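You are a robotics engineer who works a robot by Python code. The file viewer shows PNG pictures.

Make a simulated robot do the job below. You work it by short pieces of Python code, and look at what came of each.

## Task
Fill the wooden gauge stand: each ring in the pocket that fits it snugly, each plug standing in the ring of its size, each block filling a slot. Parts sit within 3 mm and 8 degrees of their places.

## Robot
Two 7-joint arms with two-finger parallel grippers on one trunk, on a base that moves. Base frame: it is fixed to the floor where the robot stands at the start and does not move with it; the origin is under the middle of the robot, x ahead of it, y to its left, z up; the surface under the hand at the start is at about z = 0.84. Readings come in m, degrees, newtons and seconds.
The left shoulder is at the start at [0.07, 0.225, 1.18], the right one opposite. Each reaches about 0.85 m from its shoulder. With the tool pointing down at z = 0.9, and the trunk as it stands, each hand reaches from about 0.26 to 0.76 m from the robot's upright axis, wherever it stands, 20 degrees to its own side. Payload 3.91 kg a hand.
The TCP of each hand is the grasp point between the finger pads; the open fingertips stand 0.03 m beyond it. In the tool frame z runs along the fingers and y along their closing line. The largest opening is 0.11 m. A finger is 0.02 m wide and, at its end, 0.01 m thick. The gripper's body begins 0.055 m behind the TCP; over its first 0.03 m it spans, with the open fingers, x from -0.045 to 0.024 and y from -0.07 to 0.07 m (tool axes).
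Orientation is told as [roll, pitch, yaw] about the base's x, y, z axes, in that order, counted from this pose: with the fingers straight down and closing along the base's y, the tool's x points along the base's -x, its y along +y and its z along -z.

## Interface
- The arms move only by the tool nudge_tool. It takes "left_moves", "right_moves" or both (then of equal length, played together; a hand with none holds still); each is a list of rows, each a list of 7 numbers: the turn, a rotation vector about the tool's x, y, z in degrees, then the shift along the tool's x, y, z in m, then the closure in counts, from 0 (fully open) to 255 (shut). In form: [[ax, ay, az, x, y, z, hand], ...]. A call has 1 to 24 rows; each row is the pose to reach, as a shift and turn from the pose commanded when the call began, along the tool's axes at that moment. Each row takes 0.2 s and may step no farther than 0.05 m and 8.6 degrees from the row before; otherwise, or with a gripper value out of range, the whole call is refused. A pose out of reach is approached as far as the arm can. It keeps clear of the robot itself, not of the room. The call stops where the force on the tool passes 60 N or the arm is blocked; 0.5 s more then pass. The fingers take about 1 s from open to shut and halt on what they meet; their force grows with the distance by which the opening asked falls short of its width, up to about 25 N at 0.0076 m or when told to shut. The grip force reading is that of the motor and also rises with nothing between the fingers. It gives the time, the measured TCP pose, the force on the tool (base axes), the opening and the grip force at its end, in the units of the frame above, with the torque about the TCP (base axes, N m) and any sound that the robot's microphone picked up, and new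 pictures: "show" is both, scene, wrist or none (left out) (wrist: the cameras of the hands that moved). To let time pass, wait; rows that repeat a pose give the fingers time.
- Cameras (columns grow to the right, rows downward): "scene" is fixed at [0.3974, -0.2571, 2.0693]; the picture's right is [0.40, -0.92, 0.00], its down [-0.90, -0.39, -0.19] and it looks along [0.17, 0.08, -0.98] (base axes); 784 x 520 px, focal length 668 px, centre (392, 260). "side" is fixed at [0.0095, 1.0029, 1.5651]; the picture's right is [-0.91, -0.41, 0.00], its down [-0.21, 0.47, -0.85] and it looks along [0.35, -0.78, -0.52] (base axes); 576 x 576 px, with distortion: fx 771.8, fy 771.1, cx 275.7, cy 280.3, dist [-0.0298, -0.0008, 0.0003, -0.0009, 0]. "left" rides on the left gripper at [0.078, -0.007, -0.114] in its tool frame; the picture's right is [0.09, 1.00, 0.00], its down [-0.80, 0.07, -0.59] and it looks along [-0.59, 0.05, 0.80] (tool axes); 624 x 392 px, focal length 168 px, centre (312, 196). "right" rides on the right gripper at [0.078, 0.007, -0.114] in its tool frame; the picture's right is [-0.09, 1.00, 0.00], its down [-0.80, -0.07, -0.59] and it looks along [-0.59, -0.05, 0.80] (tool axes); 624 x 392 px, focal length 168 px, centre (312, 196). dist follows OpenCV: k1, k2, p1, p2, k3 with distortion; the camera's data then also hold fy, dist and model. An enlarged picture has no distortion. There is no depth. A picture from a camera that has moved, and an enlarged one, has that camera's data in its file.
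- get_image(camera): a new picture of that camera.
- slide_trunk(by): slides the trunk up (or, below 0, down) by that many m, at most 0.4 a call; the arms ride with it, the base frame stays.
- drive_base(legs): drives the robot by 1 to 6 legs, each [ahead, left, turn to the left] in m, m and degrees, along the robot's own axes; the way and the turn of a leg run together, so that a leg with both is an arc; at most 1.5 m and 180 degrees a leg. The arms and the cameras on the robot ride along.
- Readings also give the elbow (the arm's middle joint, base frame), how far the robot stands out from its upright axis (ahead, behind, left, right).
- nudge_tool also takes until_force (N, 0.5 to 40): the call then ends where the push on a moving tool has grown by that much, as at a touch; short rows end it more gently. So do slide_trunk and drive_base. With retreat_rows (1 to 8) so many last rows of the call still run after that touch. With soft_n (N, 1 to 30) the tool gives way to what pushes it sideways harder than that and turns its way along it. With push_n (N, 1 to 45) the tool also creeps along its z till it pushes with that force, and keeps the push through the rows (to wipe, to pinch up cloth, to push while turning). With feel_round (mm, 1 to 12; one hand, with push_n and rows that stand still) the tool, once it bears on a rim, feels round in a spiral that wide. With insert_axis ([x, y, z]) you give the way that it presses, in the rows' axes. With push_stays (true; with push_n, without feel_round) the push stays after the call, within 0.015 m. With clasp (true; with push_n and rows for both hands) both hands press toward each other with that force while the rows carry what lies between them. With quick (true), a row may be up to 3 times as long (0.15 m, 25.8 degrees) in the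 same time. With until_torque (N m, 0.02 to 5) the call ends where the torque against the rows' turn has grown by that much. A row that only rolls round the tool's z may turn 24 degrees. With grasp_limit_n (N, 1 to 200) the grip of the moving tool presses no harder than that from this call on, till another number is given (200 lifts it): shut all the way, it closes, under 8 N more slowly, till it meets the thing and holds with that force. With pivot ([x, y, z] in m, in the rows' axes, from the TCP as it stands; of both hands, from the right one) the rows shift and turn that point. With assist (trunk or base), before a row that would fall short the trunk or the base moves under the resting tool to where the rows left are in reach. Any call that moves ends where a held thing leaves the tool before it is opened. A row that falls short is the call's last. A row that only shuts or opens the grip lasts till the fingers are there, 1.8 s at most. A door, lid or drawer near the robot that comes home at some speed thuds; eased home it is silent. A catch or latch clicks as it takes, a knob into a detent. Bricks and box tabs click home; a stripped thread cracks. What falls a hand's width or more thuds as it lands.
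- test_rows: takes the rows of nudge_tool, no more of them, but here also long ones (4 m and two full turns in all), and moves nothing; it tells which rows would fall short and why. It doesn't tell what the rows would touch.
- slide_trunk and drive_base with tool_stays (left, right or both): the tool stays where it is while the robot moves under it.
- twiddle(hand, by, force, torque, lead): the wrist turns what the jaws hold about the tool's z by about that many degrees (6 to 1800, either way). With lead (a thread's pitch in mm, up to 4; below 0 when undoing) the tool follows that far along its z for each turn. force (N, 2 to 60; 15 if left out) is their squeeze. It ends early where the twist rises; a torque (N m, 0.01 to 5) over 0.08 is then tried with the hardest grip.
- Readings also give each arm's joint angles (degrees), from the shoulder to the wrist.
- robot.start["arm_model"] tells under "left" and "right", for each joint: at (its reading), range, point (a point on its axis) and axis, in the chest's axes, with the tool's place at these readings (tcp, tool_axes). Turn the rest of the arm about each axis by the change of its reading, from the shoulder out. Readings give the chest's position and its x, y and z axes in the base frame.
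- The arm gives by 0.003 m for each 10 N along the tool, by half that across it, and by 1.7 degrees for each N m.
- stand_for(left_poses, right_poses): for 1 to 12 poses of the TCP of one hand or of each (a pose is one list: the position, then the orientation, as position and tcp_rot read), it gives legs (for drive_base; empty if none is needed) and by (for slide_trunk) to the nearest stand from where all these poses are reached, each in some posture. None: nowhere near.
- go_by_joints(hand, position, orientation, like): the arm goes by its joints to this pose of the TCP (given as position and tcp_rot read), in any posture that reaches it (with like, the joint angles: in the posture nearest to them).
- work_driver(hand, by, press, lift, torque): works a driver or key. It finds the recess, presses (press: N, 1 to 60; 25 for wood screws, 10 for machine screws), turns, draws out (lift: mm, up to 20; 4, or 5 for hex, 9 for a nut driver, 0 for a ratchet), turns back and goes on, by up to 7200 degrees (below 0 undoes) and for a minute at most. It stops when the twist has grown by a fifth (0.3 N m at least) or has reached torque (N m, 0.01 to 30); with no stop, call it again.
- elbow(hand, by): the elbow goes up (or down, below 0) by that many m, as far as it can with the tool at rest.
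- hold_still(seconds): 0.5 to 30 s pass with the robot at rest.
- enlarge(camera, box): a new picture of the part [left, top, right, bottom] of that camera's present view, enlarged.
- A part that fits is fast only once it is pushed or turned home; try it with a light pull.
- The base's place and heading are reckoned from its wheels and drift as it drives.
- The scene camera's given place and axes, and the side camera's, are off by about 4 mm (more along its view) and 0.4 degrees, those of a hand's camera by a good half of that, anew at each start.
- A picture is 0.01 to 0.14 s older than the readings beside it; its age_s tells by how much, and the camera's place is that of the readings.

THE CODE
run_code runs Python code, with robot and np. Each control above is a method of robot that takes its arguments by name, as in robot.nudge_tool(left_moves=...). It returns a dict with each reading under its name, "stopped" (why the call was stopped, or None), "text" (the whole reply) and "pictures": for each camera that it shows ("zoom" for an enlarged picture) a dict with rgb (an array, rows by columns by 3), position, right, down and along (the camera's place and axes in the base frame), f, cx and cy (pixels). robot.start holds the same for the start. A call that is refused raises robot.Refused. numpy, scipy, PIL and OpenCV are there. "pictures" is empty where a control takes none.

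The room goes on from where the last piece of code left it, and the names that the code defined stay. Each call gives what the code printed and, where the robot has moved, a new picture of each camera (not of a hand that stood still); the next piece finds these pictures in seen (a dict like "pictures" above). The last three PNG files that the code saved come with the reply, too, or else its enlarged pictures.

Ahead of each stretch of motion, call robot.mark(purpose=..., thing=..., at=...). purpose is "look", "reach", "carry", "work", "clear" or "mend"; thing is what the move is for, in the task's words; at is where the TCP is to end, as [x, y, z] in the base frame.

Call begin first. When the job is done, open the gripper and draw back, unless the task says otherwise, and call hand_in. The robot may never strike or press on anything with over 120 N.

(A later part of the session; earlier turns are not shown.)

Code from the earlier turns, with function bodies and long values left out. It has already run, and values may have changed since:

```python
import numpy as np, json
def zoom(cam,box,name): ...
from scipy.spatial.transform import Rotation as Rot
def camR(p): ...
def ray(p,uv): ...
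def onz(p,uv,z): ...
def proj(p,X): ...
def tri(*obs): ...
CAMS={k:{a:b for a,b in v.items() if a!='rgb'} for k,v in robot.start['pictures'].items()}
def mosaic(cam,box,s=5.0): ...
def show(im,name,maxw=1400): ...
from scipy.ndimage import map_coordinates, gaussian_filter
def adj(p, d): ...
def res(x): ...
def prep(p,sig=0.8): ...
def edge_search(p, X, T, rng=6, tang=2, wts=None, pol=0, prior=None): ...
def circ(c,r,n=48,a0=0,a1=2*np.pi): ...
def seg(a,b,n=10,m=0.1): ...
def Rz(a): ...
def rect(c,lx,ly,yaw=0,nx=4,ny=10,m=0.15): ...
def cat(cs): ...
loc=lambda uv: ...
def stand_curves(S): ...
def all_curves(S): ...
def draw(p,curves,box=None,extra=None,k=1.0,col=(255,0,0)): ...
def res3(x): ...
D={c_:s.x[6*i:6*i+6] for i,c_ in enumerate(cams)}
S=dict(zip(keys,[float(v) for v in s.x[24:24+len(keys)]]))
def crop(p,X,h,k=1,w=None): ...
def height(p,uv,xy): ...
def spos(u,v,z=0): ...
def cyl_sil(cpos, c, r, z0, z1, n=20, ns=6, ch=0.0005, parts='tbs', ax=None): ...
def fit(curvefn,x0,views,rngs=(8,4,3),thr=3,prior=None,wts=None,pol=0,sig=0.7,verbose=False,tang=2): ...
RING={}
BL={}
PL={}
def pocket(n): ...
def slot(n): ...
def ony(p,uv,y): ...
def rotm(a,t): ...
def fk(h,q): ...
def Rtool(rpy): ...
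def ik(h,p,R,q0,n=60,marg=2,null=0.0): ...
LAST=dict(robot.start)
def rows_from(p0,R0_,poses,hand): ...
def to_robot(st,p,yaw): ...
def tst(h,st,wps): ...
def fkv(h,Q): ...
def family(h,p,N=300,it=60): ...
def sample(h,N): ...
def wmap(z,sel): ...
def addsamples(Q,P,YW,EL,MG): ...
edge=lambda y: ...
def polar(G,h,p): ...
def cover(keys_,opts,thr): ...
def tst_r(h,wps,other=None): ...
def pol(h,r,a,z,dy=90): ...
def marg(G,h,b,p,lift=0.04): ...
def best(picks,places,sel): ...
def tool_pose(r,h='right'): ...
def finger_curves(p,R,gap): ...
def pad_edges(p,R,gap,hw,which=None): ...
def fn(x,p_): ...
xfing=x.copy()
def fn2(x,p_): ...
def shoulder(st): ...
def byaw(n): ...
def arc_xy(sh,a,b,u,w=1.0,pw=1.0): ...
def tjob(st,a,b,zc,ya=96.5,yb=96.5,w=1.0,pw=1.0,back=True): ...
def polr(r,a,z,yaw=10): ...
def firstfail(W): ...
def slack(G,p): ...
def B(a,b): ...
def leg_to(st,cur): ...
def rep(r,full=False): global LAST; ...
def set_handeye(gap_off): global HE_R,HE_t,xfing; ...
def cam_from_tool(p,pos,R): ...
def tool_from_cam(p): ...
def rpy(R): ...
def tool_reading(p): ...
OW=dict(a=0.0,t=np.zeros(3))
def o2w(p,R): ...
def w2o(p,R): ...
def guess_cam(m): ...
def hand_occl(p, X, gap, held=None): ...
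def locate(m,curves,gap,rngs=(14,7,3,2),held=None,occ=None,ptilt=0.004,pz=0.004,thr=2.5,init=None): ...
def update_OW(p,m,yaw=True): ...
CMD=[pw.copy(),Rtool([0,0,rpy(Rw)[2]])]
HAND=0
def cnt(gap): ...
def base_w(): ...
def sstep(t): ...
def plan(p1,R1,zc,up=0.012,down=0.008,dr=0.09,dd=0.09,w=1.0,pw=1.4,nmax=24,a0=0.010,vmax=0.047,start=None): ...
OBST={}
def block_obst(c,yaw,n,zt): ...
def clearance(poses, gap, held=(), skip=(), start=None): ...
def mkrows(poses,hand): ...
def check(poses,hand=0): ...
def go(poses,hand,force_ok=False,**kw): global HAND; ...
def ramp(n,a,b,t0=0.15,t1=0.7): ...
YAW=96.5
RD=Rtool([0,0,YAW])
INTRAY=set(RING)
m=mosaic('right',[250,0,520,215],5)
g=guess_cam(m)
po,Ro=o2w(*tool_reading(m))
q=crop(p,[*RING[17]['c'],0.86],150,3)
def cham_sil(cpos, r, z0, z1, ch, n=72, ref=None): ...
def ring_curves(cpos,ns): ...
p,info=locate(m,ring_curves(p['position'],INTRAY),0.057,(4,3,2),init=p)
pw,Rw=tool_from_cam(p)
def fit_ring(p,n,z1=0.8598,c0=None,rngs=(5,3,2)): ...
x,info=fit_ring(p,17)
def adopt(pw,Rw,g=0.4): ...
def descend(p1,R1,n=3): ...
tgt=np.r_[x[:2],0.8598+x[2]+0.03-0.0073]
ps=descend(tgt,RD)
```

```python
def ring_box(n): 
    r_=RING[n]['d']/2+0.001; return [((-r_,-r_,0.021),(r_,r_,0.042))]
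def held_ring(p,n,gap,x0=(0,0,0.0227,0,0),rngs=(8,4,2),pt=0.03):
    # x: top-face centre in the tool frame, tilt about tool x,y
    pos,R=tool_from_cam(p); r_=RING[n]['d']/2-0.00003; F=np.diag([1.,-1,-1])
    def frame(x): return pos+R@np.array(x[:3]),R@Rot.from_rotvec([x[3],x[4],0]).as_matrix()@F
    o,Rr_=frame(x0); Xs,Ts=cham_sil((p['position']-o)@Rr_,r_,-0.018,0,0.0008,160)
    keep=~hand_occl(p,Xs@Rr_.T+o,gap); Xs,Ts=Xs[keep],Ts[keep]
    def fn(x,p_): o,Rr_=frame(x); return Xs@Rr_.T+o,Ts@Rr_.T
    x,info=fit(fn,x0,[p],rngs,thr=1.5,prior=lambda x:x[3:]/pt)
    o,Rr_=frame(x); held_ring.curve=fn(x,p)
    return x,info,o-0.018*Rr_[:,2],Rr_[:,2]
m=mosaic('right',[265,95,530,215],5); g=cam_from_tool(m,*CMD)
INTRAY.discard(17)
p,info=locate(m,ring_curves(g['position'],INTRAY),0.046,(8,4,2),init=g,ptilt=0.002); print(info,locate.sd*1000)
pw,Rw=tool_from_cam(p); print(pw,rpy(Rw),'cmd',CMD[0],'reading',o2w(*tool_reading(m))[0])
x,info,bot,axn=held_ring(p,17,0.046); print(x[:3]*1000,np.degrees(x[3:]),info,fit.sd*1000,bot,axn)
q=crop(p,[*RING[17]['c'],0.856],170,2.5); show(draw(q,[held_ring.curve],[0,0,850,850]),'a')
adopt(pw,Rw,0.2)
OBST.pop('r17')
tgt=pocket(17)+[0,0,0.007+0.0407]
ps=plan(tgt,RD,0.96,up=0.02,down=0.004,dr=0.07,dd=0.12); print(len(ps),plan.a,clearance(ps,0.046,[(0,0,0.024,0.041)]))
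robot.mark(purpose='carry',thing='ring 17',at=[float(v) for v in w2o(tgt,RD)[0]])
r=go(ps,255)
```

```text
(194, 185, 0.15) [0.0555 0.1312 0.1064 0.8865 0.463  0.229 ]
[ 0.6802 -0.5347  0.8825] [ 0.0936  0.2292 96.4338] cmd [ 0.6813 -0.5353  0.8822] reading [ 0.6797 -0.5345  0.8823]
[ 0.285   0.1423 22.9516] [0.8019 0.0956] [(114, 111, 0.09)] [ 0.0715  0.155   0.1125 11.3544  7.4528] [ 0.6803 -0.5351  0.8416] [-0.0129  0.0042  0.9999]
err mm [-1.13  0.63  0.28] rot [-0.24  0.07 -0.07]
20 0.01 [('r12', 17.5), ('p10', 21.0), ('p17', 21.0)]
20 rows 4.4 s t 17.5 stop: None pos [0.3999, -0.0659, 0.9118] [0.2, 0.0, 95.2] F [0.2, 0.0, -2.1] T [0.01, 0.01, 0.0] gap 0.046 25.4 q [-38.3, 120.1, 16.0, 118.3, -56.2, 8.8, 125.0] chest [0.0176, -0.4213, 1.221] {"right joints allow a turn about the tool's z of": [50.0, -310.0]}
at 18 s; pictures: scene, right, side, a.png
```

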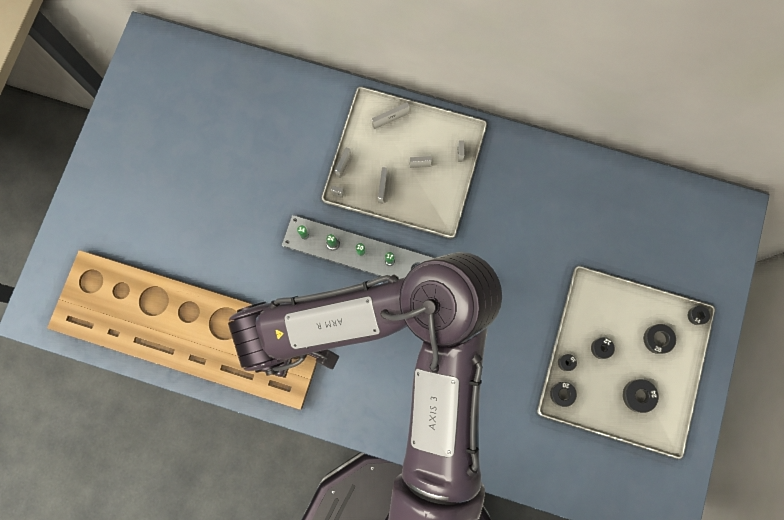

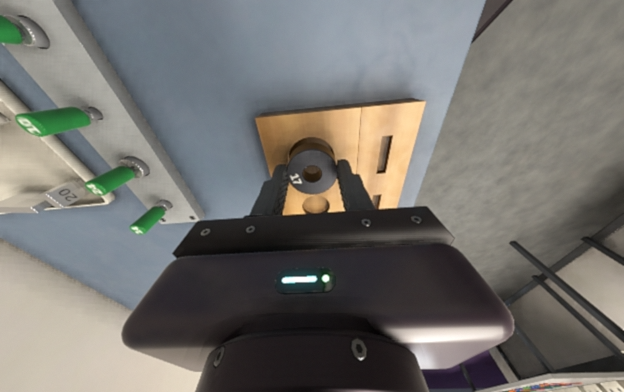

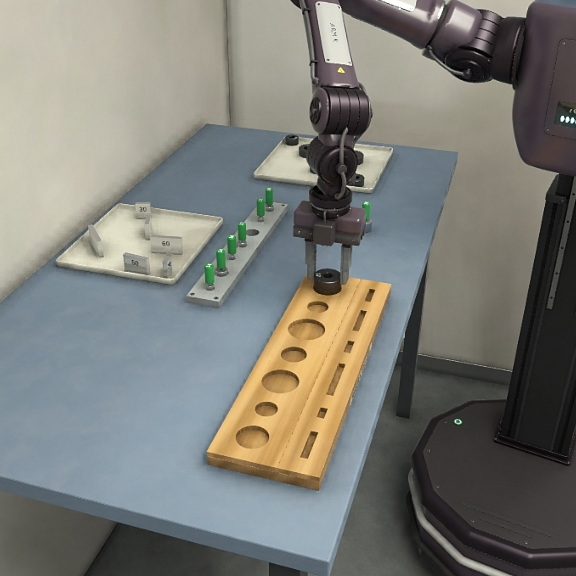

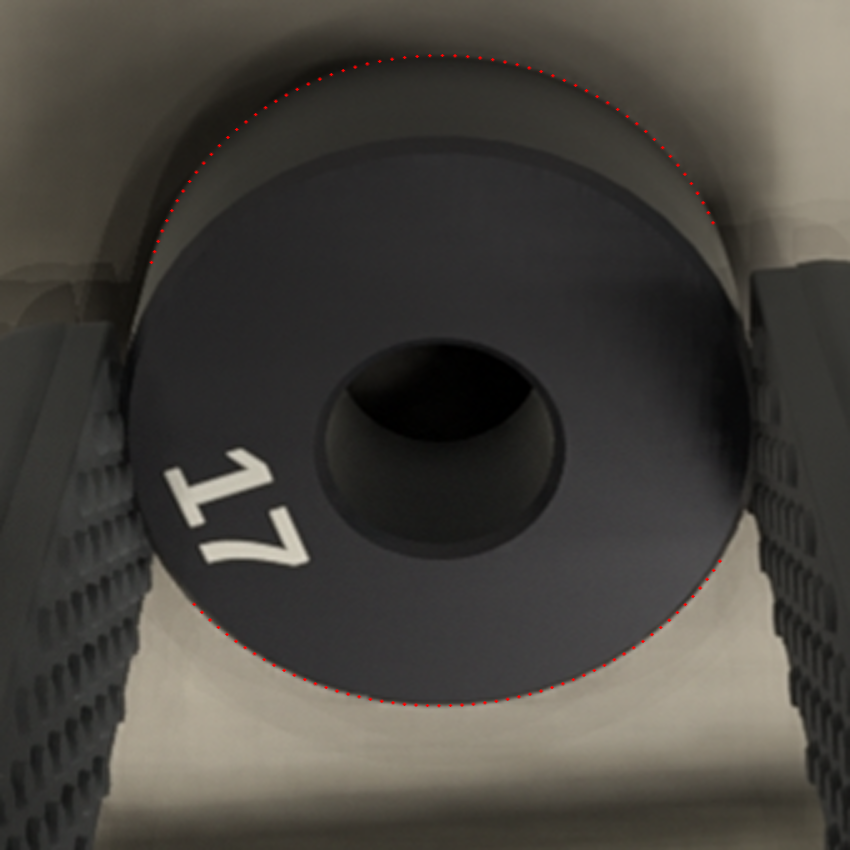

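```python
PLACED={}  # name -> list of cylinders (x,y,r,z0,z1) that hide parts of the stand
def occ_placed(p,X):
    o=p['position']; d=X-o; hid=np.zeros(len(X),bool)
    for cs in PLACED.values():
        for cx_,cy_,r_,z0,z1 in cs:
            ta,tb=(z1+0.001-o[2])/d[:,2],np.minimum((z0-o[2])/d[:,2],1.0)
            t=((np.array([cx_,cy_])-o[:2])@d[:,:2].T)/(d[:,:2]**2).sum(1); t=np.clip(t,ta,np.maximum(ta,tb))
            hid|=(np.hypot(o[0]+t*d[:,0]-cx_,o[1]+t*d[:,1]-cy_)<r_+0.002)&(ta<1)
    return hid
def dense_stand(S,k=3):
    cs=rect((0,0,0),S['W'],S['L'],0,25*k,80*k,0.01)
    for i in range(7): cs.append(circ((S[f'pu{i}'],S[f'pv{i}'],0),S[f'pr{i}'],32*k))
    for i in range(6): cs+=rect((S[f'su{i}'],S[f'sv{i}'],0),S[f'sw{i}'],S[f'sl{i}'],0,3*k,8*k,0.15)
    X,T=cat(cs); R=Rz(S['yaw']); return X@R.T+[S['x'],S['y'],S['z']],T@R.T
def near(cv,c,r_): X,T=cv; k=np.linalg.norm(X[:,:2]-np.array(c[:2]),axis=1)<r_; return X[k],T[k]
m=mosaic('right',[235,75,440,220],6); g=cam_from_tool(m,*CMD)
cv=near(dense_stand(S),CMD[0],0.2)
p,info=locate(m,cv,0.046,(20,10,4,2),init=g,held=ring_box(17),ptilt=0.004); print(info,locate.sd*1000)
pw,Rw=tool_from_cam(p); print(pw,rpy(Rw),'cmd',CMD[0],'reading',o2w(*tool_reading(m))[0])
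x,info,bot,axn=held_ring(p,17,0.046); print(x[:3]*1000,np.degrees(x[3:]),info,bot,axn,'off',(bot-pocket(17))*1000)
show(draw(p,[held_ring.curve,(cv[0][locate.ok],0)],[0,0,1230,870]),'a')
def fixed(cam,c,half=22,s=6):
    u=proj(adj(CAMS[cam],D[cam]),c)[0]; return adj(mosaic(cam,[u[0]-half,u[1]-half,u[0]+half,u[1]+half],s),D[cam])
ms=fixed('side',bot+[0,0,0.008],30)
X,T=cham_sil(ms['position']-bot,0.024,0,0.018,0.0008,90)
show(draw(ms,[(X+bot,T),circ(pocket(17),S['pr6'])],[0,0,360,360],k=2.5),'b')
```

```text
(255, 222, 0.2) [0.1712 0.1137 0.0665 0.6862 0.8367 0.268 ]
[ 0.3951 -0.0624  0.9105] [ 0.0977  0.0475 96.4061] cmd [ 0.3959 -0.0646  0.9095] reading [ 0.3953 -0.0618  0.9115]
[ 0.4154 -0.178  22.5636] [-0.504   0.6763] [(111, 108, 0.12)] [ 0.3951 -0.0631  0.8699] [0.009  0.0137 0.9999] off [-0.7879  1.5693  8.134 ]
at 18 s; pictures: a.png, b.png
```

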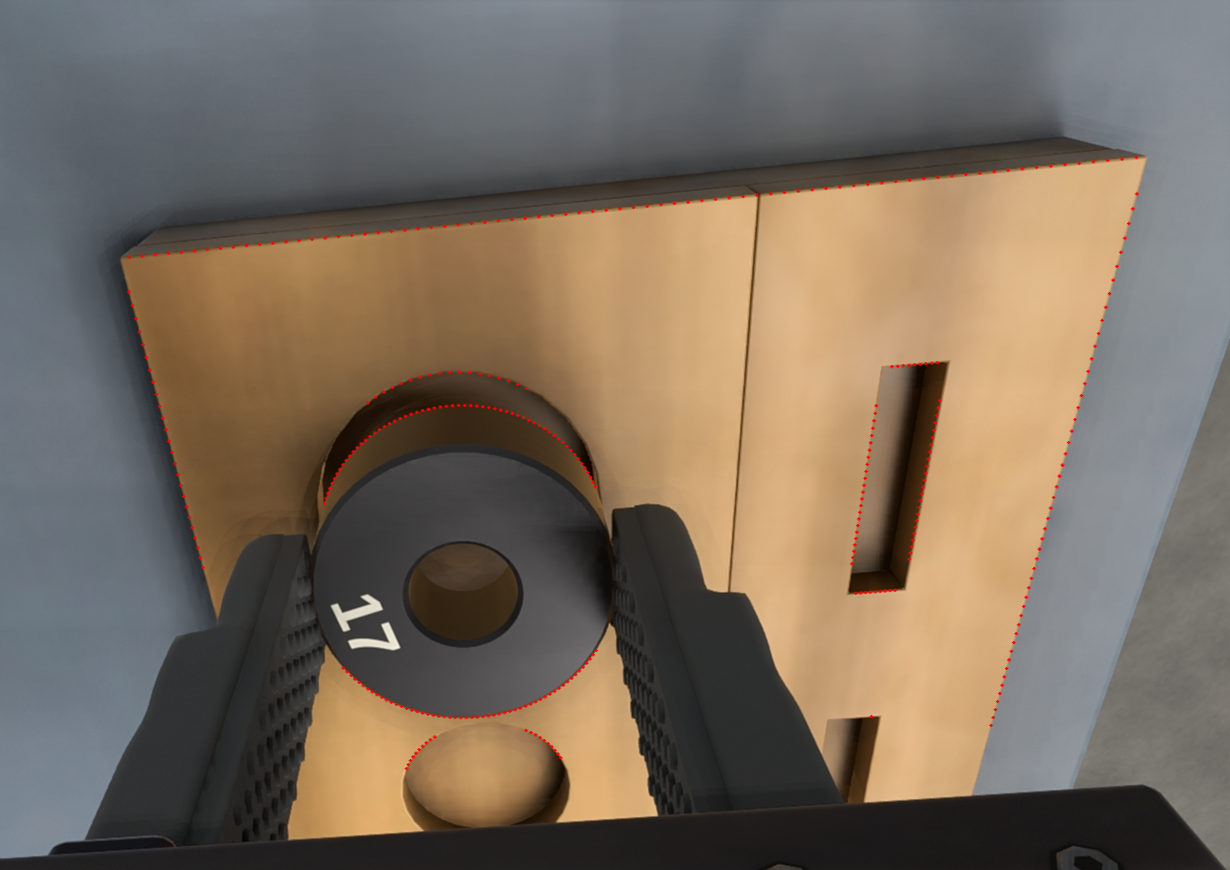

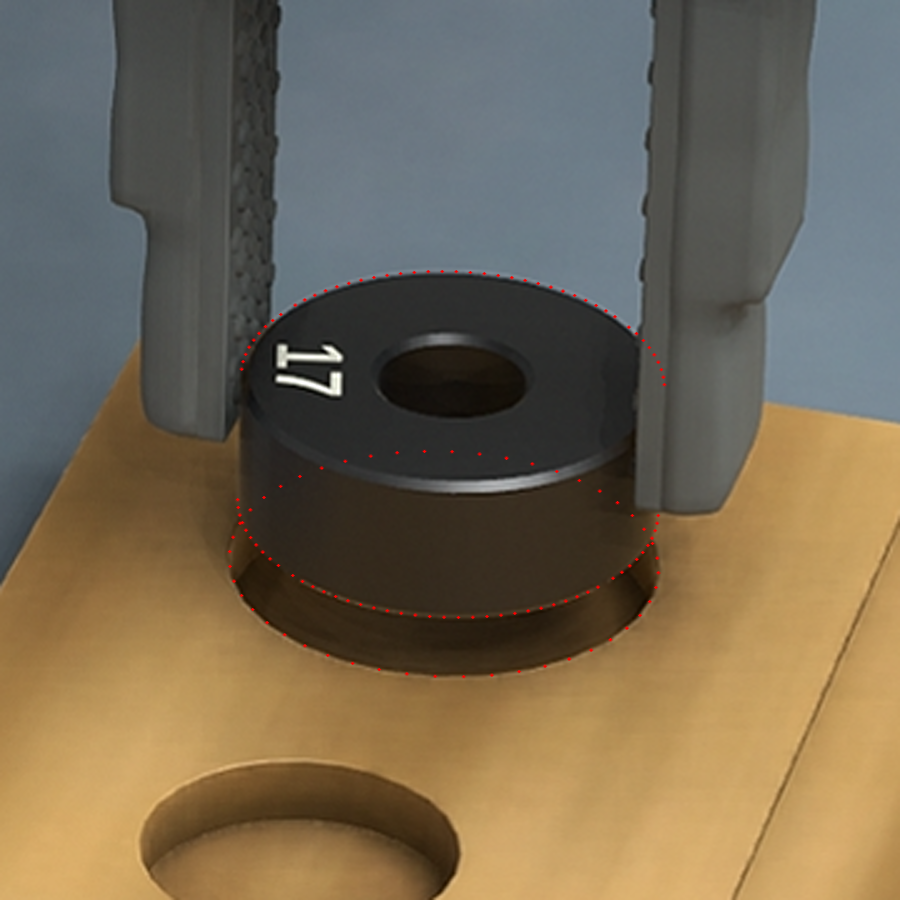

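```python
def held_ring(p,n,gap,others=(),x0=(0,0,0.0227,0,0),rngs=(8,4,2),pt=0.005,zrim=None):
    pos,R=tool_from_cam(p); r_=RING[n]['d']/2-0.00003; F=np.diag([1.,-1,-1])
    def frame(x): return pos+R@np.array(x[:3]),R@Rot.from_rotvec([x[3],x[4],0]).as_matrix()@F
    o,Rr_=frame(x0); LC={}
    for v in (p,*others):
        Xs,Ts=cham_sil((v['position']-o)@Rr_,r_,-0.018,0,0.0008,160); Xw=Xs@Rr_.T+o
        keep=~hand_occl(p,Xw,gap) if v is p else np.abs(Xs[:,1])<gap/2-0.005
        if zrim is not None: keep&=Xw[:,2]>zrim+0.0005
        LC[id(v)]=(Xs[keep],Ts[keep])
    def fn(x,p_): o,Rr_=frame(x); Xs,Ts=LC[id(p_)]; return Xs@Rr_.T+o,Ts@Rr_.T
    x,info=fit(fn,x0,[p],rngs,thr=1.5,prior=lambda x:x[3:]/pt)
    if others: x,info=fit(fn,x,[p,*others],(2,1.5),thr=1.5,prior=lambda x:x[3:]/pt)
    o,Rr_=frame(x); held_ring.curve=fn(x,p)
    return x,info,o-0.018*Rr_[:,2],Rr_[:,2]
for oth in((),(ms,)):
    x,info,bot,axn=held_ring(p,17,0.046,oth); print(x[:3]*1000,np.degrees(x[3:]),info,'off',(bot-pocket(17))*1000)
adopt(pw,Rw,0.2)
tgt=CMD[0]+pocket(17)+[0,0,0.0018]-bot
robot.mark(purpose='carry',thing='ring 17',at=[float(v) for v in w2o(tgt-[0,0,0.0098],RD)[0]])
r=go(descend(tgt,CMD[1],2),255)
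m=mosaic('right',[235,75,440,220],6); g=cam_from_tool(m,*CMD)
p,info=locate(m,cv,0.046,(10,4,2),init=g,held=ring_box(17),ptilt=0.003); print(info)
pw,Rw=tool_from_cam(p); print(pw,rpy(Rw),'cmd',CMD[0],'reading',o2w(*tool_reading(m))[0])
ms=fixed('side',bot,30)
for oth in((),(ms,)):
    x,info,bot,axn=held_ring(p,17,0.046,oth,x0=x); print(x[:3]*1000,np.degrees(x[3:]),info,'off',(bot-pocket(17))*1000)
q=crop(p,bot,200,2); show(draw(q,[held_ring.curve],[0,0,800,800]),'a')
```

```text
[ 0.4709 -0.0801 22.6579] [-0.0736  0.2313] [(111, 108, 0.13)] off [-0.7604  1.6571  8.0378]
[ 0.4939 -0.0583 22.7078] [0.0075 0.0238] [(110, 108, 0.14), (90, 90, 0.07)] off [-0.7616  1.6994  7.9877]
err mm [-0.81  2.23  1.  ] rot [-0.06  0.09 -0.09]
2 rows 0.7 s t 18.2 stop: None pos [0.4012, -0.0692, 0.9053] [0.2, 0.0, 95.2] F [0.2, -0.5, -2.1] T [-0.01, -0.04, 0.0] gap 0.046 24.5 q [-39.1, 119.8, 15.5, 118.2, -55.4, 8.0, 124.6] chest [0.0176, -0.4212, 1.221] {"right joints allow a turn about the tool's z of": [50.0, -310.0]}
(228, 198, 0.24)
[ 0.3965 -0.065   0.9034] [ 0.0679  0.0393 96.3671] cmd [ 0.3959 -0.0641  0.9043] reading [ 0.3972 -0.0648  0.9038]
[ 1.0893  0.0836 22.1396] [ 0.0419 -0.537 ] [(95, 84, 0.23)] off [ 0.5512 -1.2693  1.4658]
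[ 0.659  -0.139  22.5253] [-0.251  -0.0527] [(103, 93, 0.24), (89, 86, 0.33)] off [ 0.6497 -0.9787  1.0791]
at 18 s; pictures: scene, right, side, a.png
```

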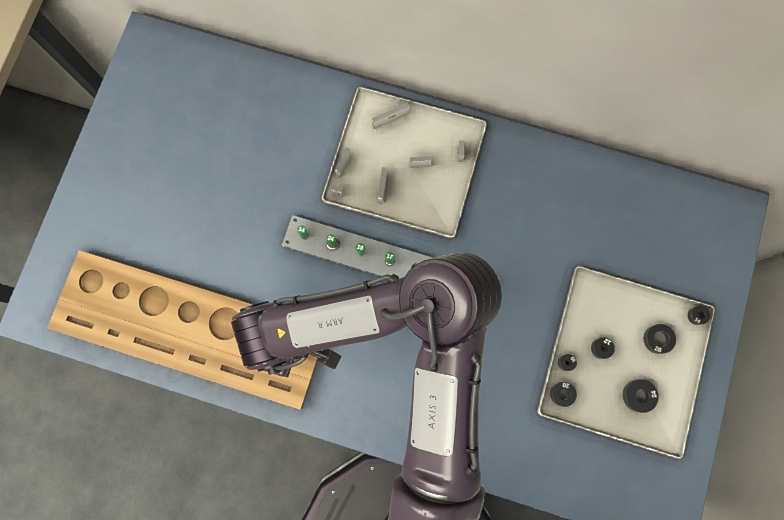

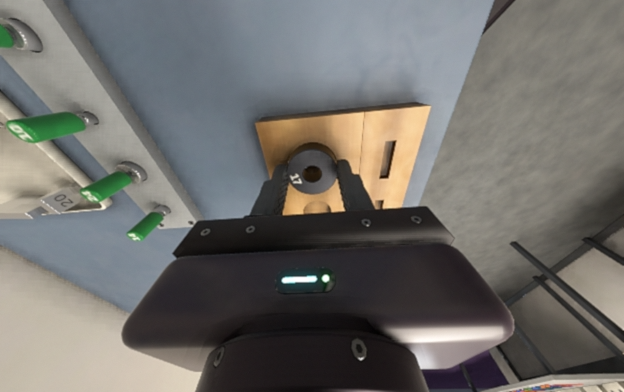

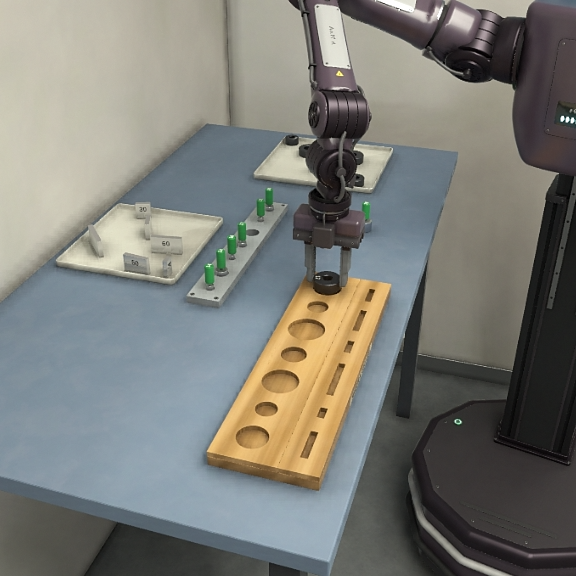

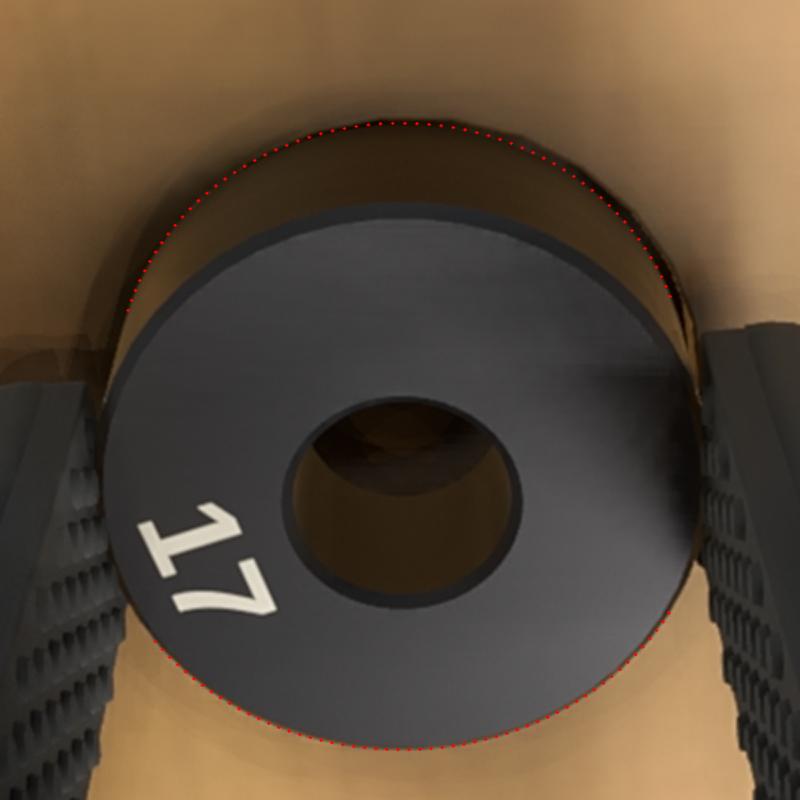

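```python
adopt(pw,Rw,0.1)
x=np.array([0.00055,-0.00008,0.02268,0,0]); bot=pw+Rw@(x[:3]+[0,0,0.018]); print((bot-pocket(17))*1000)
d=pocket(17)-bot; p0=CMD[0].copy()
ps=[(p0+[d[0],d[1],dz],CMD[1]) for dz in (-0.0002,d[2]-0.002,d[2]-0.0055,d[2]-0.008,d[2]-0.0092)]
r=go(ps,255,until_force=5)
print(r['text'])
m=mosaic('right',[235,75,440,220],6); g=cam_from_tool(m,*o2w(*tool_reading(m)))
p,info=locate(m,cv,0.046,(14,7,4,2),init=g,held=ring_box(17),ptilt=0.003); print(info)
pw,Rw=tool_from_cam(p); print(pw,rpy(Rw),'cmd',CMD[0],'reading',o2w(*tool_reading(m))[0])
bot=pw+Rw@(x[:3]+[0,0,0.018]); print((bot-pocket(17))*1000)
q=crop(p,bot,200,2); show(q['rgb'],'a')
```

```text
err mm [ 0.61 -0.85 -0.9 ] rot [-0.04  0.04 -0.11]
[ 0.659  -0.8848  0.9242]
5 rows 1.9 s t 20.1 stop: stopped in row 5 (right hand): the force on the tool changed by as much as was asked; the commanded pose now lies on the row's line, as far along as the tool got pos [0.4013, -0.0685, 0.8965] [0.2, 0.1, 95.2] F [-1.1, -0.5, -2.3] T [0.01, 0.01, 0.02] gap 0.046 25.2 q [-41.1, 120.2, 15.8, 117.6, -54.1, 7.2, 124.7] chest [0.0176, -0.4212, 1.221] {"right joints allow a turn about the tool's z of": [50.0, -310.0], 'stopped in row 5 (right hand)': "the force on the tool changed by as much as was asked; the commanded pose now lies on the row's line, as far along as the tool got"}
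clock: 20.1
left_position: [-0.1182, 0.0674, 1.2243]
left_tcp_rot: [0.1, 0.1, 85.1]
left_ft_force: [0.0, 0.1, -0.4]
left_wrist_torque: [-0.01, -0.02, -0.01]
left_finger_gap: 0.11
left_grasp_force: 0.0
left_joint angles: [151.1, 22.9, -131.0, 90.3, -83.7, 53.7, 139.4]
left_elbow: [-0.2952, -0.1793, 1.4605]
right_position: [0.4013, -0.0685, 0.8965]
right_tcp_rot: [0.2, 0.1, 95.2]
right_ft_force: [-1.1, -0.5, -2.3]
right_wrist_torque: [0.01, 0.01, 0.02]
right_finger_gap: 0.046
right_grasp_force: 25.2
right_joint angles: [-41.1, 120.2, 15.8, 117.6, -54.1, 7.2, 124.7]
right_elbow: [0.5078, -0.2841, 1.3235]
right joints allow a turn about the tool's z of: [50.0, -310.0]
trunk travel left (down, up): [-0.716, 0.224]
robot x, y, heading: [0.0105, -0.4235, 85.0]
stands out: [0.534, 0.265, 0.405, 0.564]
chest position: [0.0176, -0.4212, 1.221]
chest axes: [[0.0864, 0.9963, -0.0038], [-0.9963, 0.0864, 0.0012], [0.0015, 0.0037, 1.0]]
stopped in row 5 (right hand): the force on the tool changed by as much as was asked; the commanded pose now lies on the row's line, as far along as the tool got
(205, 177, 0.25)
[ 0.3963 -0.0648  0.8947] [ 0.1036  0.0827 96.4044] cmd [ 0.3958 -0.0641  0.8933] reading [ 0.3962 -0.0646  0.8951]
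[ 0.403  -0.7065 -7.7546]
at 20 s; pictures: scene, right, side, a.png
```

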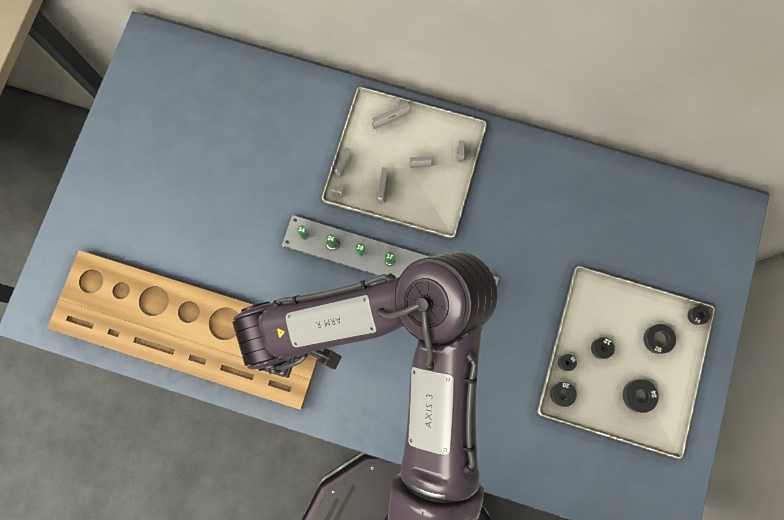

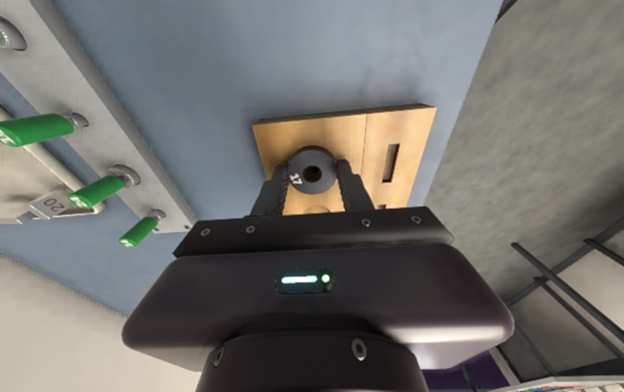

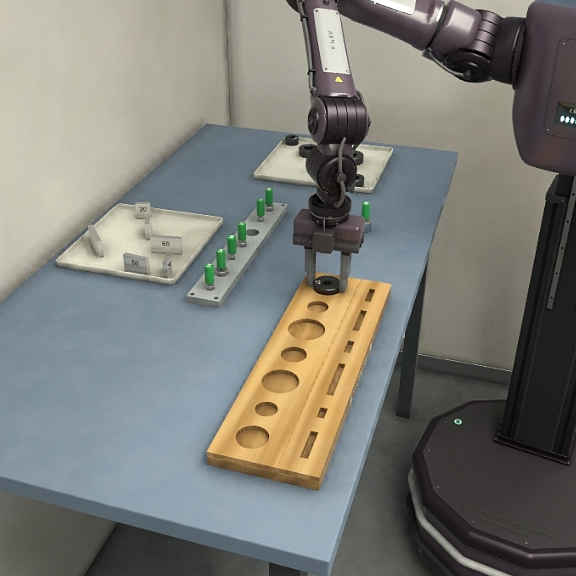

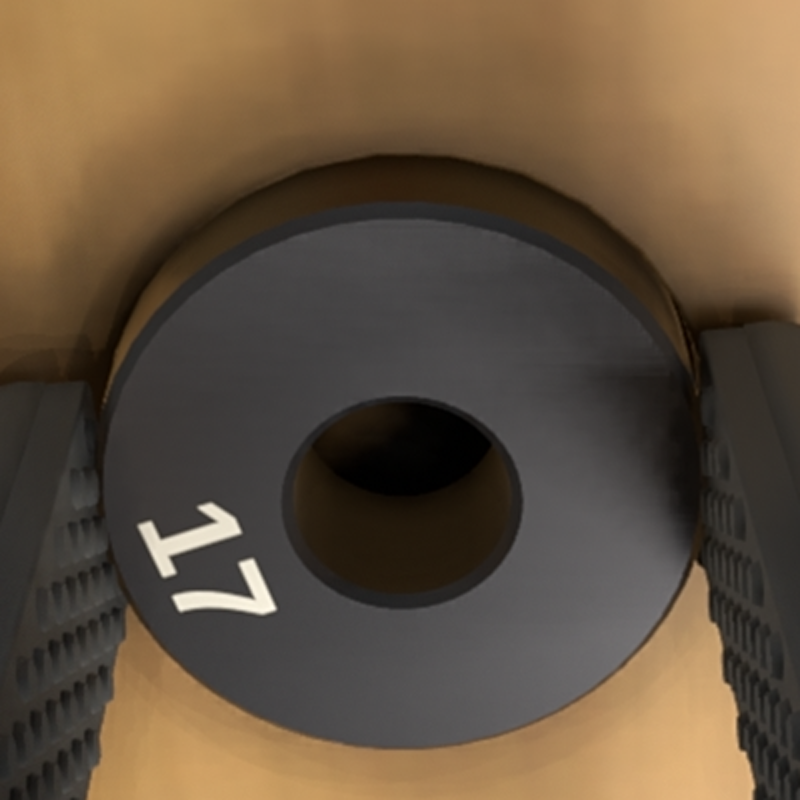

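```python
CMD[0]=pw.copy(); RD=CMD[1].copy(); print(rpy(RD))
OFF={'stand':np.zeros(3),'tray':np.zeros(3)}
def put_ring(n,c):
    RING[n]['placed']=np.array(c[:2]); OBST['r%d'%n]=[(c[0],c[1],RING[n]['d']/2,0.872)]; PLACED['r%d'%n]=[(c[0],c[1],RING[n]['d']/2,0.8618,0.872)]
put_ring(17,bot)
def at(p): return [float(v) for v in w2o(np.array(p),RD)[0]]
def release(thing,gap,nxt):
    robot.mark(purpose='clear',thing=thing,at=at(CMD[0]))
def reach_ring(n,gap_open=None,zc=0.95,up=0.014,pw_=1.4,R=None):
    R=RD if R is None else R
    tgt=np.r_[RING[n]['c'],0.8598+0.03+0.010]-OFF['tray']; g1=RING[n]['d']+0.010
    ps=plan(tgt,R,zc,up=up,down=0.004,dr=0.08,dd=0.12,pw=pw_,nmax=23); print(len(ps),round(plan.a,4),clearance(ps,g1))
    h0=cnt(gap_open); hs=[h0]+ramp(len(ps),h0,cnt(g1),0.25,0.7); ps=[(CMD[0].copy(),CMD[1])]+ps
    robot.mark(purpose='reach',thing='ring %d'%n,at=at(tgt))
    return go(ps,hs)
def see_tray(box=(200,40,440,215)):
    m=mosaic('right',box,5); g=cam_from_tool(m,*o2w(*tool_reading(m))); gap=LAST['right_finger_gap']
    p,info=locate(m,ring_curves(g['position'],INTRAY),gap,(25,12,6,3),init=g,ptilt=0.002); p,info=locate(m,ring_curves(p['position'],INTRAY),gap,(4,2),init=p,ptilt=0.002)
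    pw,Rw=tool_from_cam(p); print('fit',info,'W',pw,rpy(Rw).round(2),'W-cmd',((pw-CMD[0])*1000).round(2),'W-reading',((pw-o2w(*tool_reading(m))[0])*1000).round(2))
    return p,pw,Rw
r=reach_ring(24,0.057)
p,pw,Rw=see_tray((60,60,440,215))
x,info=fit_ring(p,24); print(x,info,RING[24]['c'])
show(draw(p,[ring_curves(p['position'],INTRAY)],[0,0,1900,775]),'a')
```

```text
[ 0.0244  0.0125 96.4698]
21 0.01 [('r17', 8.1), ('r24', 9.8), ('p17', 22.0)]
22 rows 5.2 s t 25.3 stop: None pos [0.5547, -0.6686, 0.9012] [0.1, 0.1, 95.1] F [0.2, -0.3, 0.9] T [0.03, 0.02, 0.0] gap 0.0679 0.1 q [29.2, 136.4, -145.0, 102.4, 13.8, 27.3, 48.9] chest [0.0169, -0.4258, 1.2204] {"right joints allow a turn about the tool's z of": [130.0, -220.0]}
fit (248, 236, 0.26) W [ 0.5621 -0.6632  0.8989] [ 0.11 -0.03 96.3 ] W-cmd [-0.17 -0.6  -0.88] W-reading [ 0.62 -0.46 -0.17]
[ 0.5622 -0.6625 -0.0002] [(112, 107, 0.14)] [ 0.5622 -0.6627]
at 25 s; pictures: scene, right, side, a.png
```

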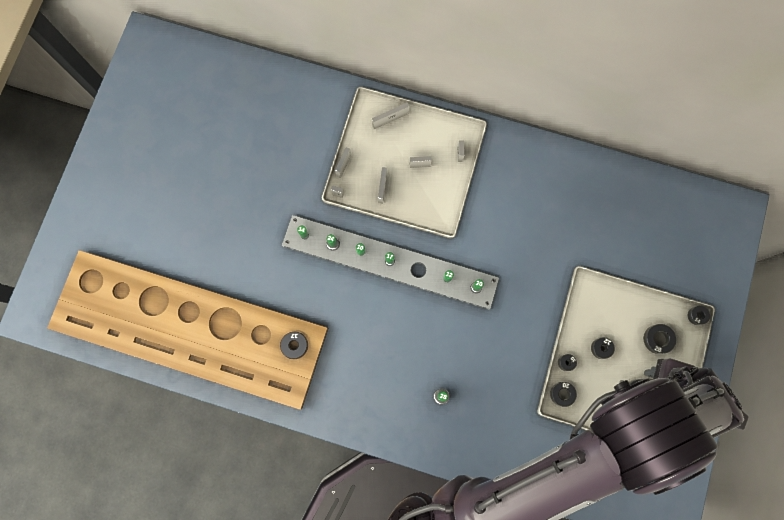

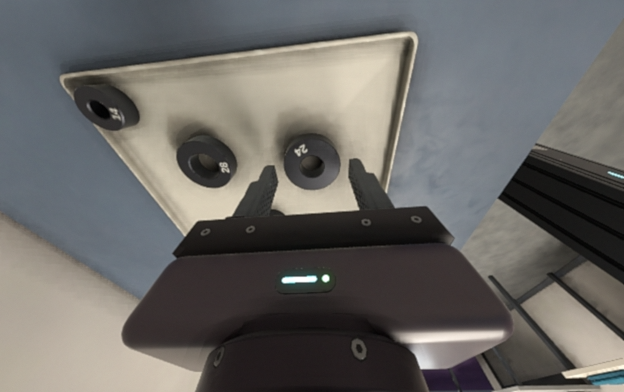

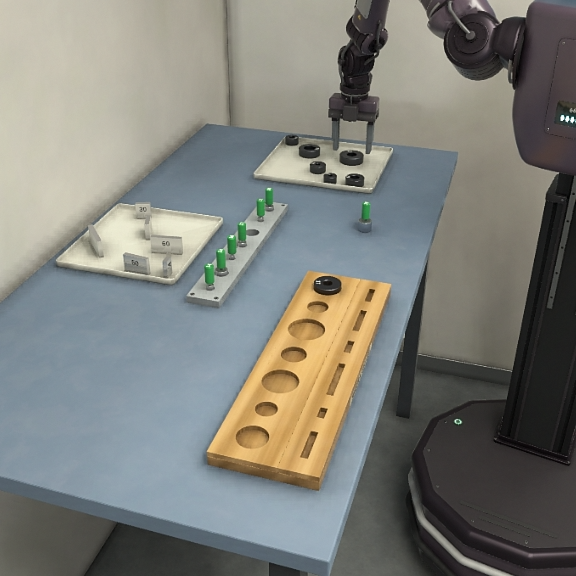

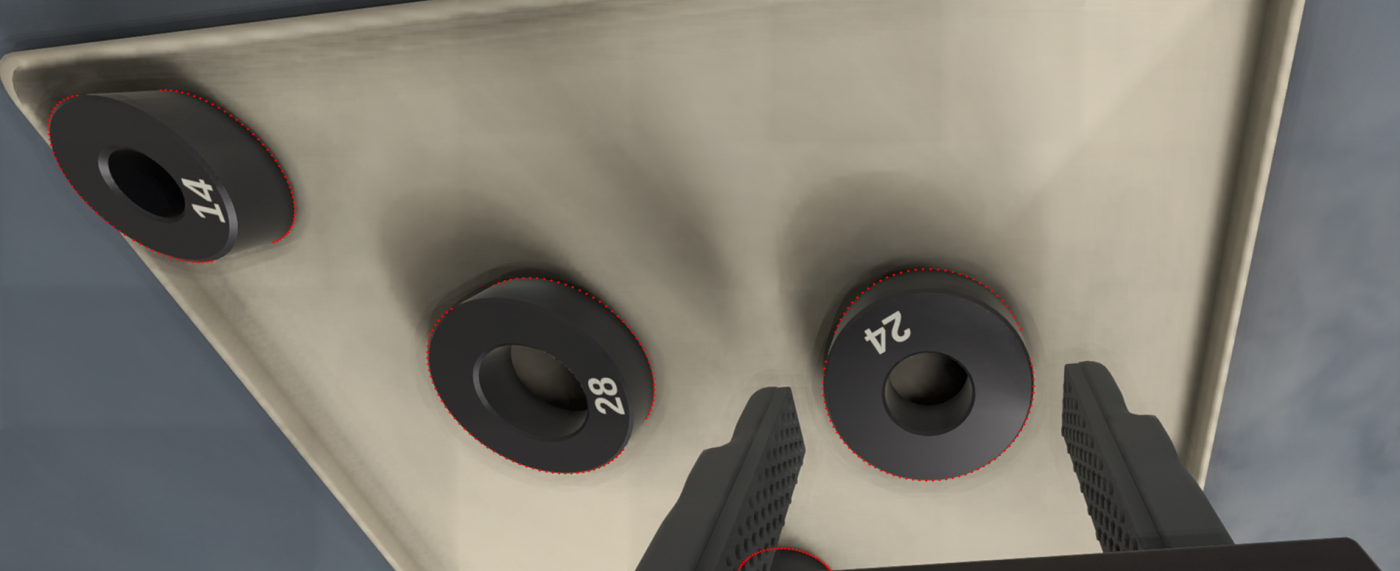

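```python
HELD={}
def grasp_ring(n,p,pw,depth=0.0073,R=None):
    x,info=fit_ring(p,n); e=pw-CMD[0]
    tgt=np.r_[x[:2],0.8598+x[2]+0.03-depth]-e*[0.6,0.6,0.9]
    ps=descend(tgt,CMD[1] if R is None else R); print('ring',x,info,clearance(ps,LAST['right_finger_gap']))
    robot.mark(purpose='reach',thing='ring %d'%n,at=at(tgt))
    r=go(ps+[ps[-1]],[HAND]*3+[255]); INTRAY.discard(n); OBST.pop('r%d'%n,None)
    gap=r['right_finger_gap']; assert abs(gap-(RING[n]['d']-0.002))<0.002 and r['right_grasp_force']>15
    m=mosaic('right',[262,130,366,200],6); g=cam_from_tool(m,*CMD)
    x,info,bot,axn=held_ring(g,n,gap); print('in hand',(x[:3]*1000).round(2),np.degrees(x[3:]).round(2),info); HELD[n]=x
    assert x[2]<0.0245
def carry_ring(n,zc=0.96,hover=0.006,pw_=1.4):
    x=HELD[n]; tgt=pocket(n)+[0,0,hover]-RD@(x[:3]+[0,0,0.018])-OFF['stand']
    ps=plan(tgt,RD,zc,up=0.02,down=0.006,dr=0.07,dd=0.12,a0=0.0075,pw=pw_); print(len(ps),round(plan.a,4),clearance(ps,RING[n]['d'],[(0,0,RING[n]['d']/2,0.041)]))
    robot.mark(purpose='carry',thing='ring %d'%n,at=at(tgt-[0,0,hover+0.008]))
    return go(ps,255)
def see_stand(held=None,box=(235,60,443,220),rngs=(20,10,4,2),rad=0.2):
    m=mosaic('right',box,6); g=cam_from_tool(m,*o2w(*tool_reading(m))); gap=LAST['right_finger_gap']
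    cv=near(dense_stand(S),CMD[0],rad)
    p,info=locate(m,cv,gap,rngs,init=g,held=held,occ=occ_placed,ptilt=0.002); see_stand.cv=(cv[0][locate.ok],0)
    pw,Rw=tool_from_cam(p); print('fit',info,(locate.sd[:3]*1000).round(2),'W',pw,rpy(Rw).round(2),'W-cmd',((pw-CMD[0])*1000).round(2),'W-reading',((pw-o2w(*tool_reading(m))[0])*1000).round(2))
    return p,pw,Rw
def see_ring(n,side=True):
    p,pw,Rw=see_stand(ring_box(n)); gap=LAST['right_finger_gap']
    oth=(fixed('side',pw-[0,0,0.032],32),) if side else ()
    x,info,bot,axn=held_ring(p,n,gap,oth,x0=HELD[n]); HELD[n]=x
    print('in hand',(x[:3]*1000).round(2),np.degrees(x[3:]).round(2),info,'off',((bot-pocket(n))*1000).round(2))
    show(draw(p,[held_ring.curve,see_stand.cv],[0,0,1248,960]),'a',1000)
    return p,pw,Rw,bot
grasp_ring(24,p,pw)
r=carry_ring(24)
p,pw,Rw,bot=see_ring(24)
```

```text
ring [ 0.5622 -0.6625 -0.0002] [(112, 107, 0.14)] [('r24', 4.1), ('r28', 30.0), ('r12', 53.4)]
4 rows 2.2 s t 27.5 stop: None pos [0.5562, -0.6706, 0.8833] [0.1, 0.0, 95.4] F [-1.3, -0.8, 0.3] T [-0.04, -0.03, 0.02] gap 0.0575 24.8 q [32.2, 134.5, -146.6, 101.2, 13.5, 25.5, 48.7] chest [0.017, -0.4262, 1.2204] {"right joints allow a turn about the tool's z of": [130.0, -220.0]}
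in hand [-0.69 -0.   21.85] [0.01 0.25] [(106, 102, 0.15)]
24 0.0139 [('p14', 21.0), ('p24', 21.0), ('p10', 21.0)]
24 rows 5.4 s t 32.9 stop: None pos [0.3873, 0.0615, 0.9078] [0.3, -0.2, 95.4] F [-1.2, -0.4, -3.6] T [-0.01, -0.02, 0.01] gap 0.0575 25.4 q [-56.7, 141.2, 26.7, 93.0, -47.7, 23.2, 128.4] chest [0.0159, -0.4214, 1.2199] {"right joints allow a turn about the tool's z of": [50.0, -300.0]}
fit (298, 227, 0.32) [0.09 0.08 0.03] W [0.3797 0.0656 0.9066] [ 0.24 -0.17 96.47] W-cmd [-1.54  0.75 -1.05] W-reading [0.61 0.98 0.21]
in hand [-0.53 -0.03 21.78] [-0.01 -0.11] [(118, 118, 0.16), (100, 100, 0.1)] off [-1.66  0.74  5.02]
at 33 s; pictures: scene, right, side, a.png
```

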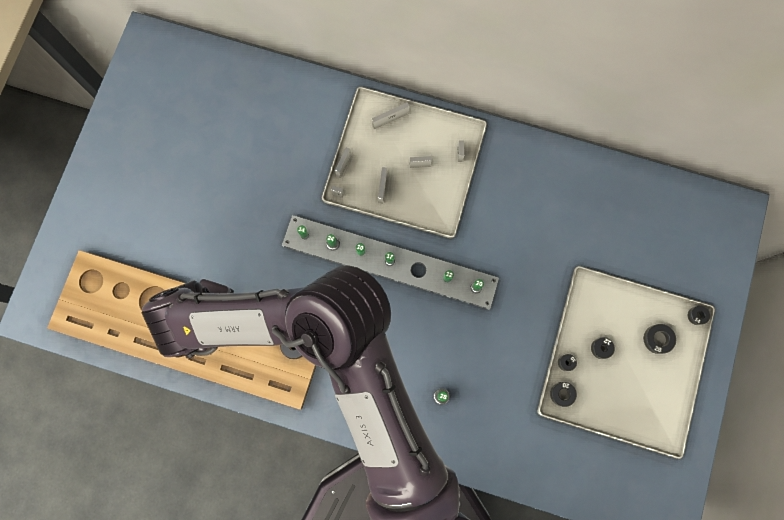

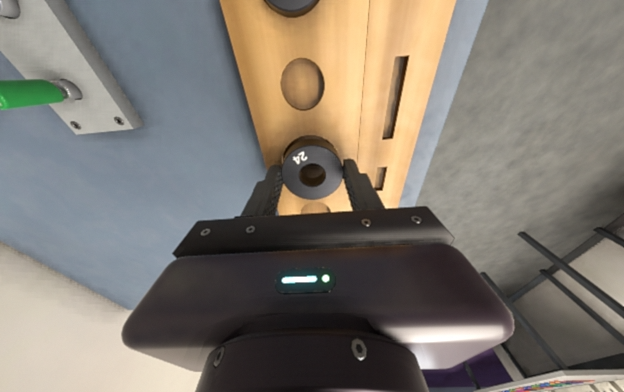

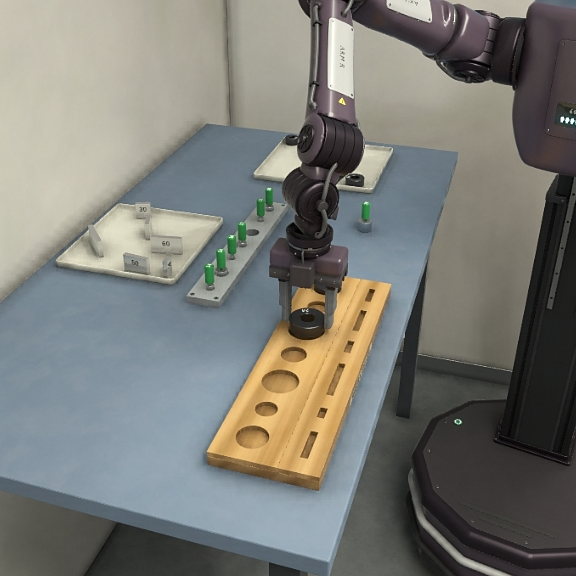

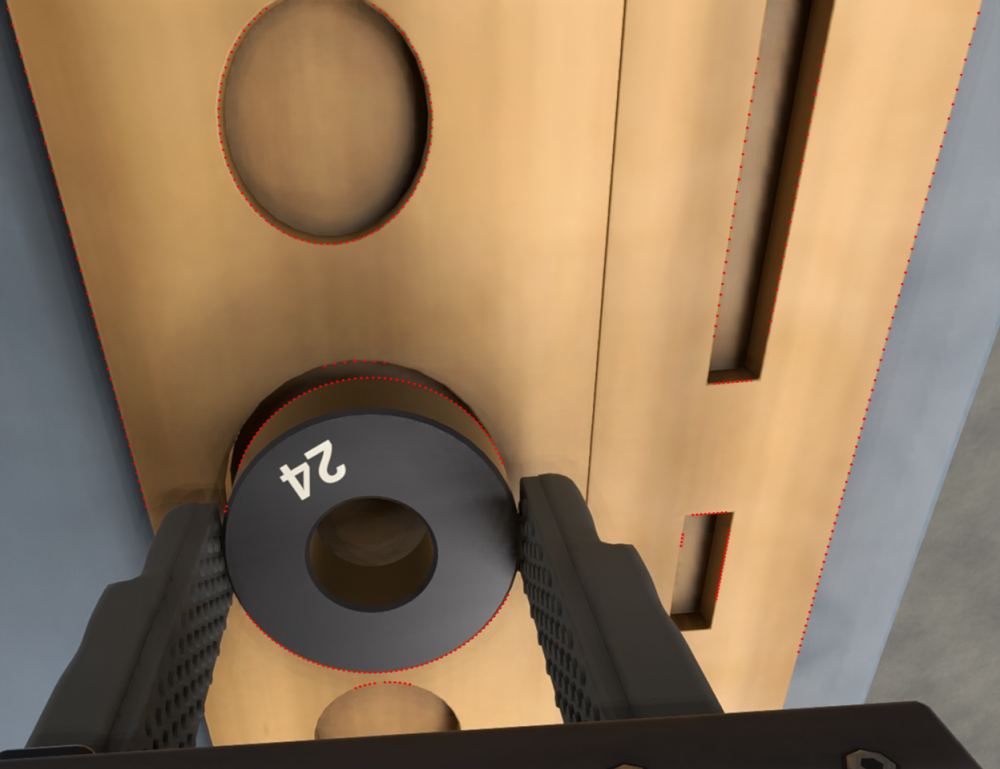

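```python
def lower(d,n=3,**kw):
    p0=CMD[0].copy(); ps=[(p0+np.r_[np.array(d[:2])*min(1,(i+1)/(n-1) if n>1 else 1),d[2]*(i+1)/n],CMD[1]) for i in range(n)]
    return go(ps,HAND,**kw)
off=bot-pocket(24)
r=lower([-0.5*off[0],-0.5*off[1],0.0016-off[2]],4)
p,pw,Rw=see_stand(ring_box(24)); bot=pw+Rw@(HELD[24][:3]+[0,0,0.018]); print('off',(bot-pocket(24))*1000)
```

```text
4 rows 0.8 s t 33.7 stop: None pos [0.3879, 0.0598, 0.9065] [0.3, -0.1, 95.4] F [0.3, 0.6, -3.2] T [0.02, 0.02, -0.01] gap 0.0575 25.1 q [-56.9, 141.0, 26.5, 92.9, -47.5, 23.0, 128.2] chest [0.0159, -0.4214, 1.2199] {"right joints allow a turn about the tool's z of": [50.0, -300.0]}
fit (285, 211, 0.35) [0.09 0.09 0.04] W [0.3818 0.0648 0.9044] [ 0.25 -0.1  96.47] W-cmd [-0.29  0.24  0.16] W-reading [-0.29  0.4   0.07]
off [ 0.4181 -0.2313  2.8148]
at 34 s; pictures: scene, side, 419_zoom.png, 420_zoom.png, 421_zoom.png
```

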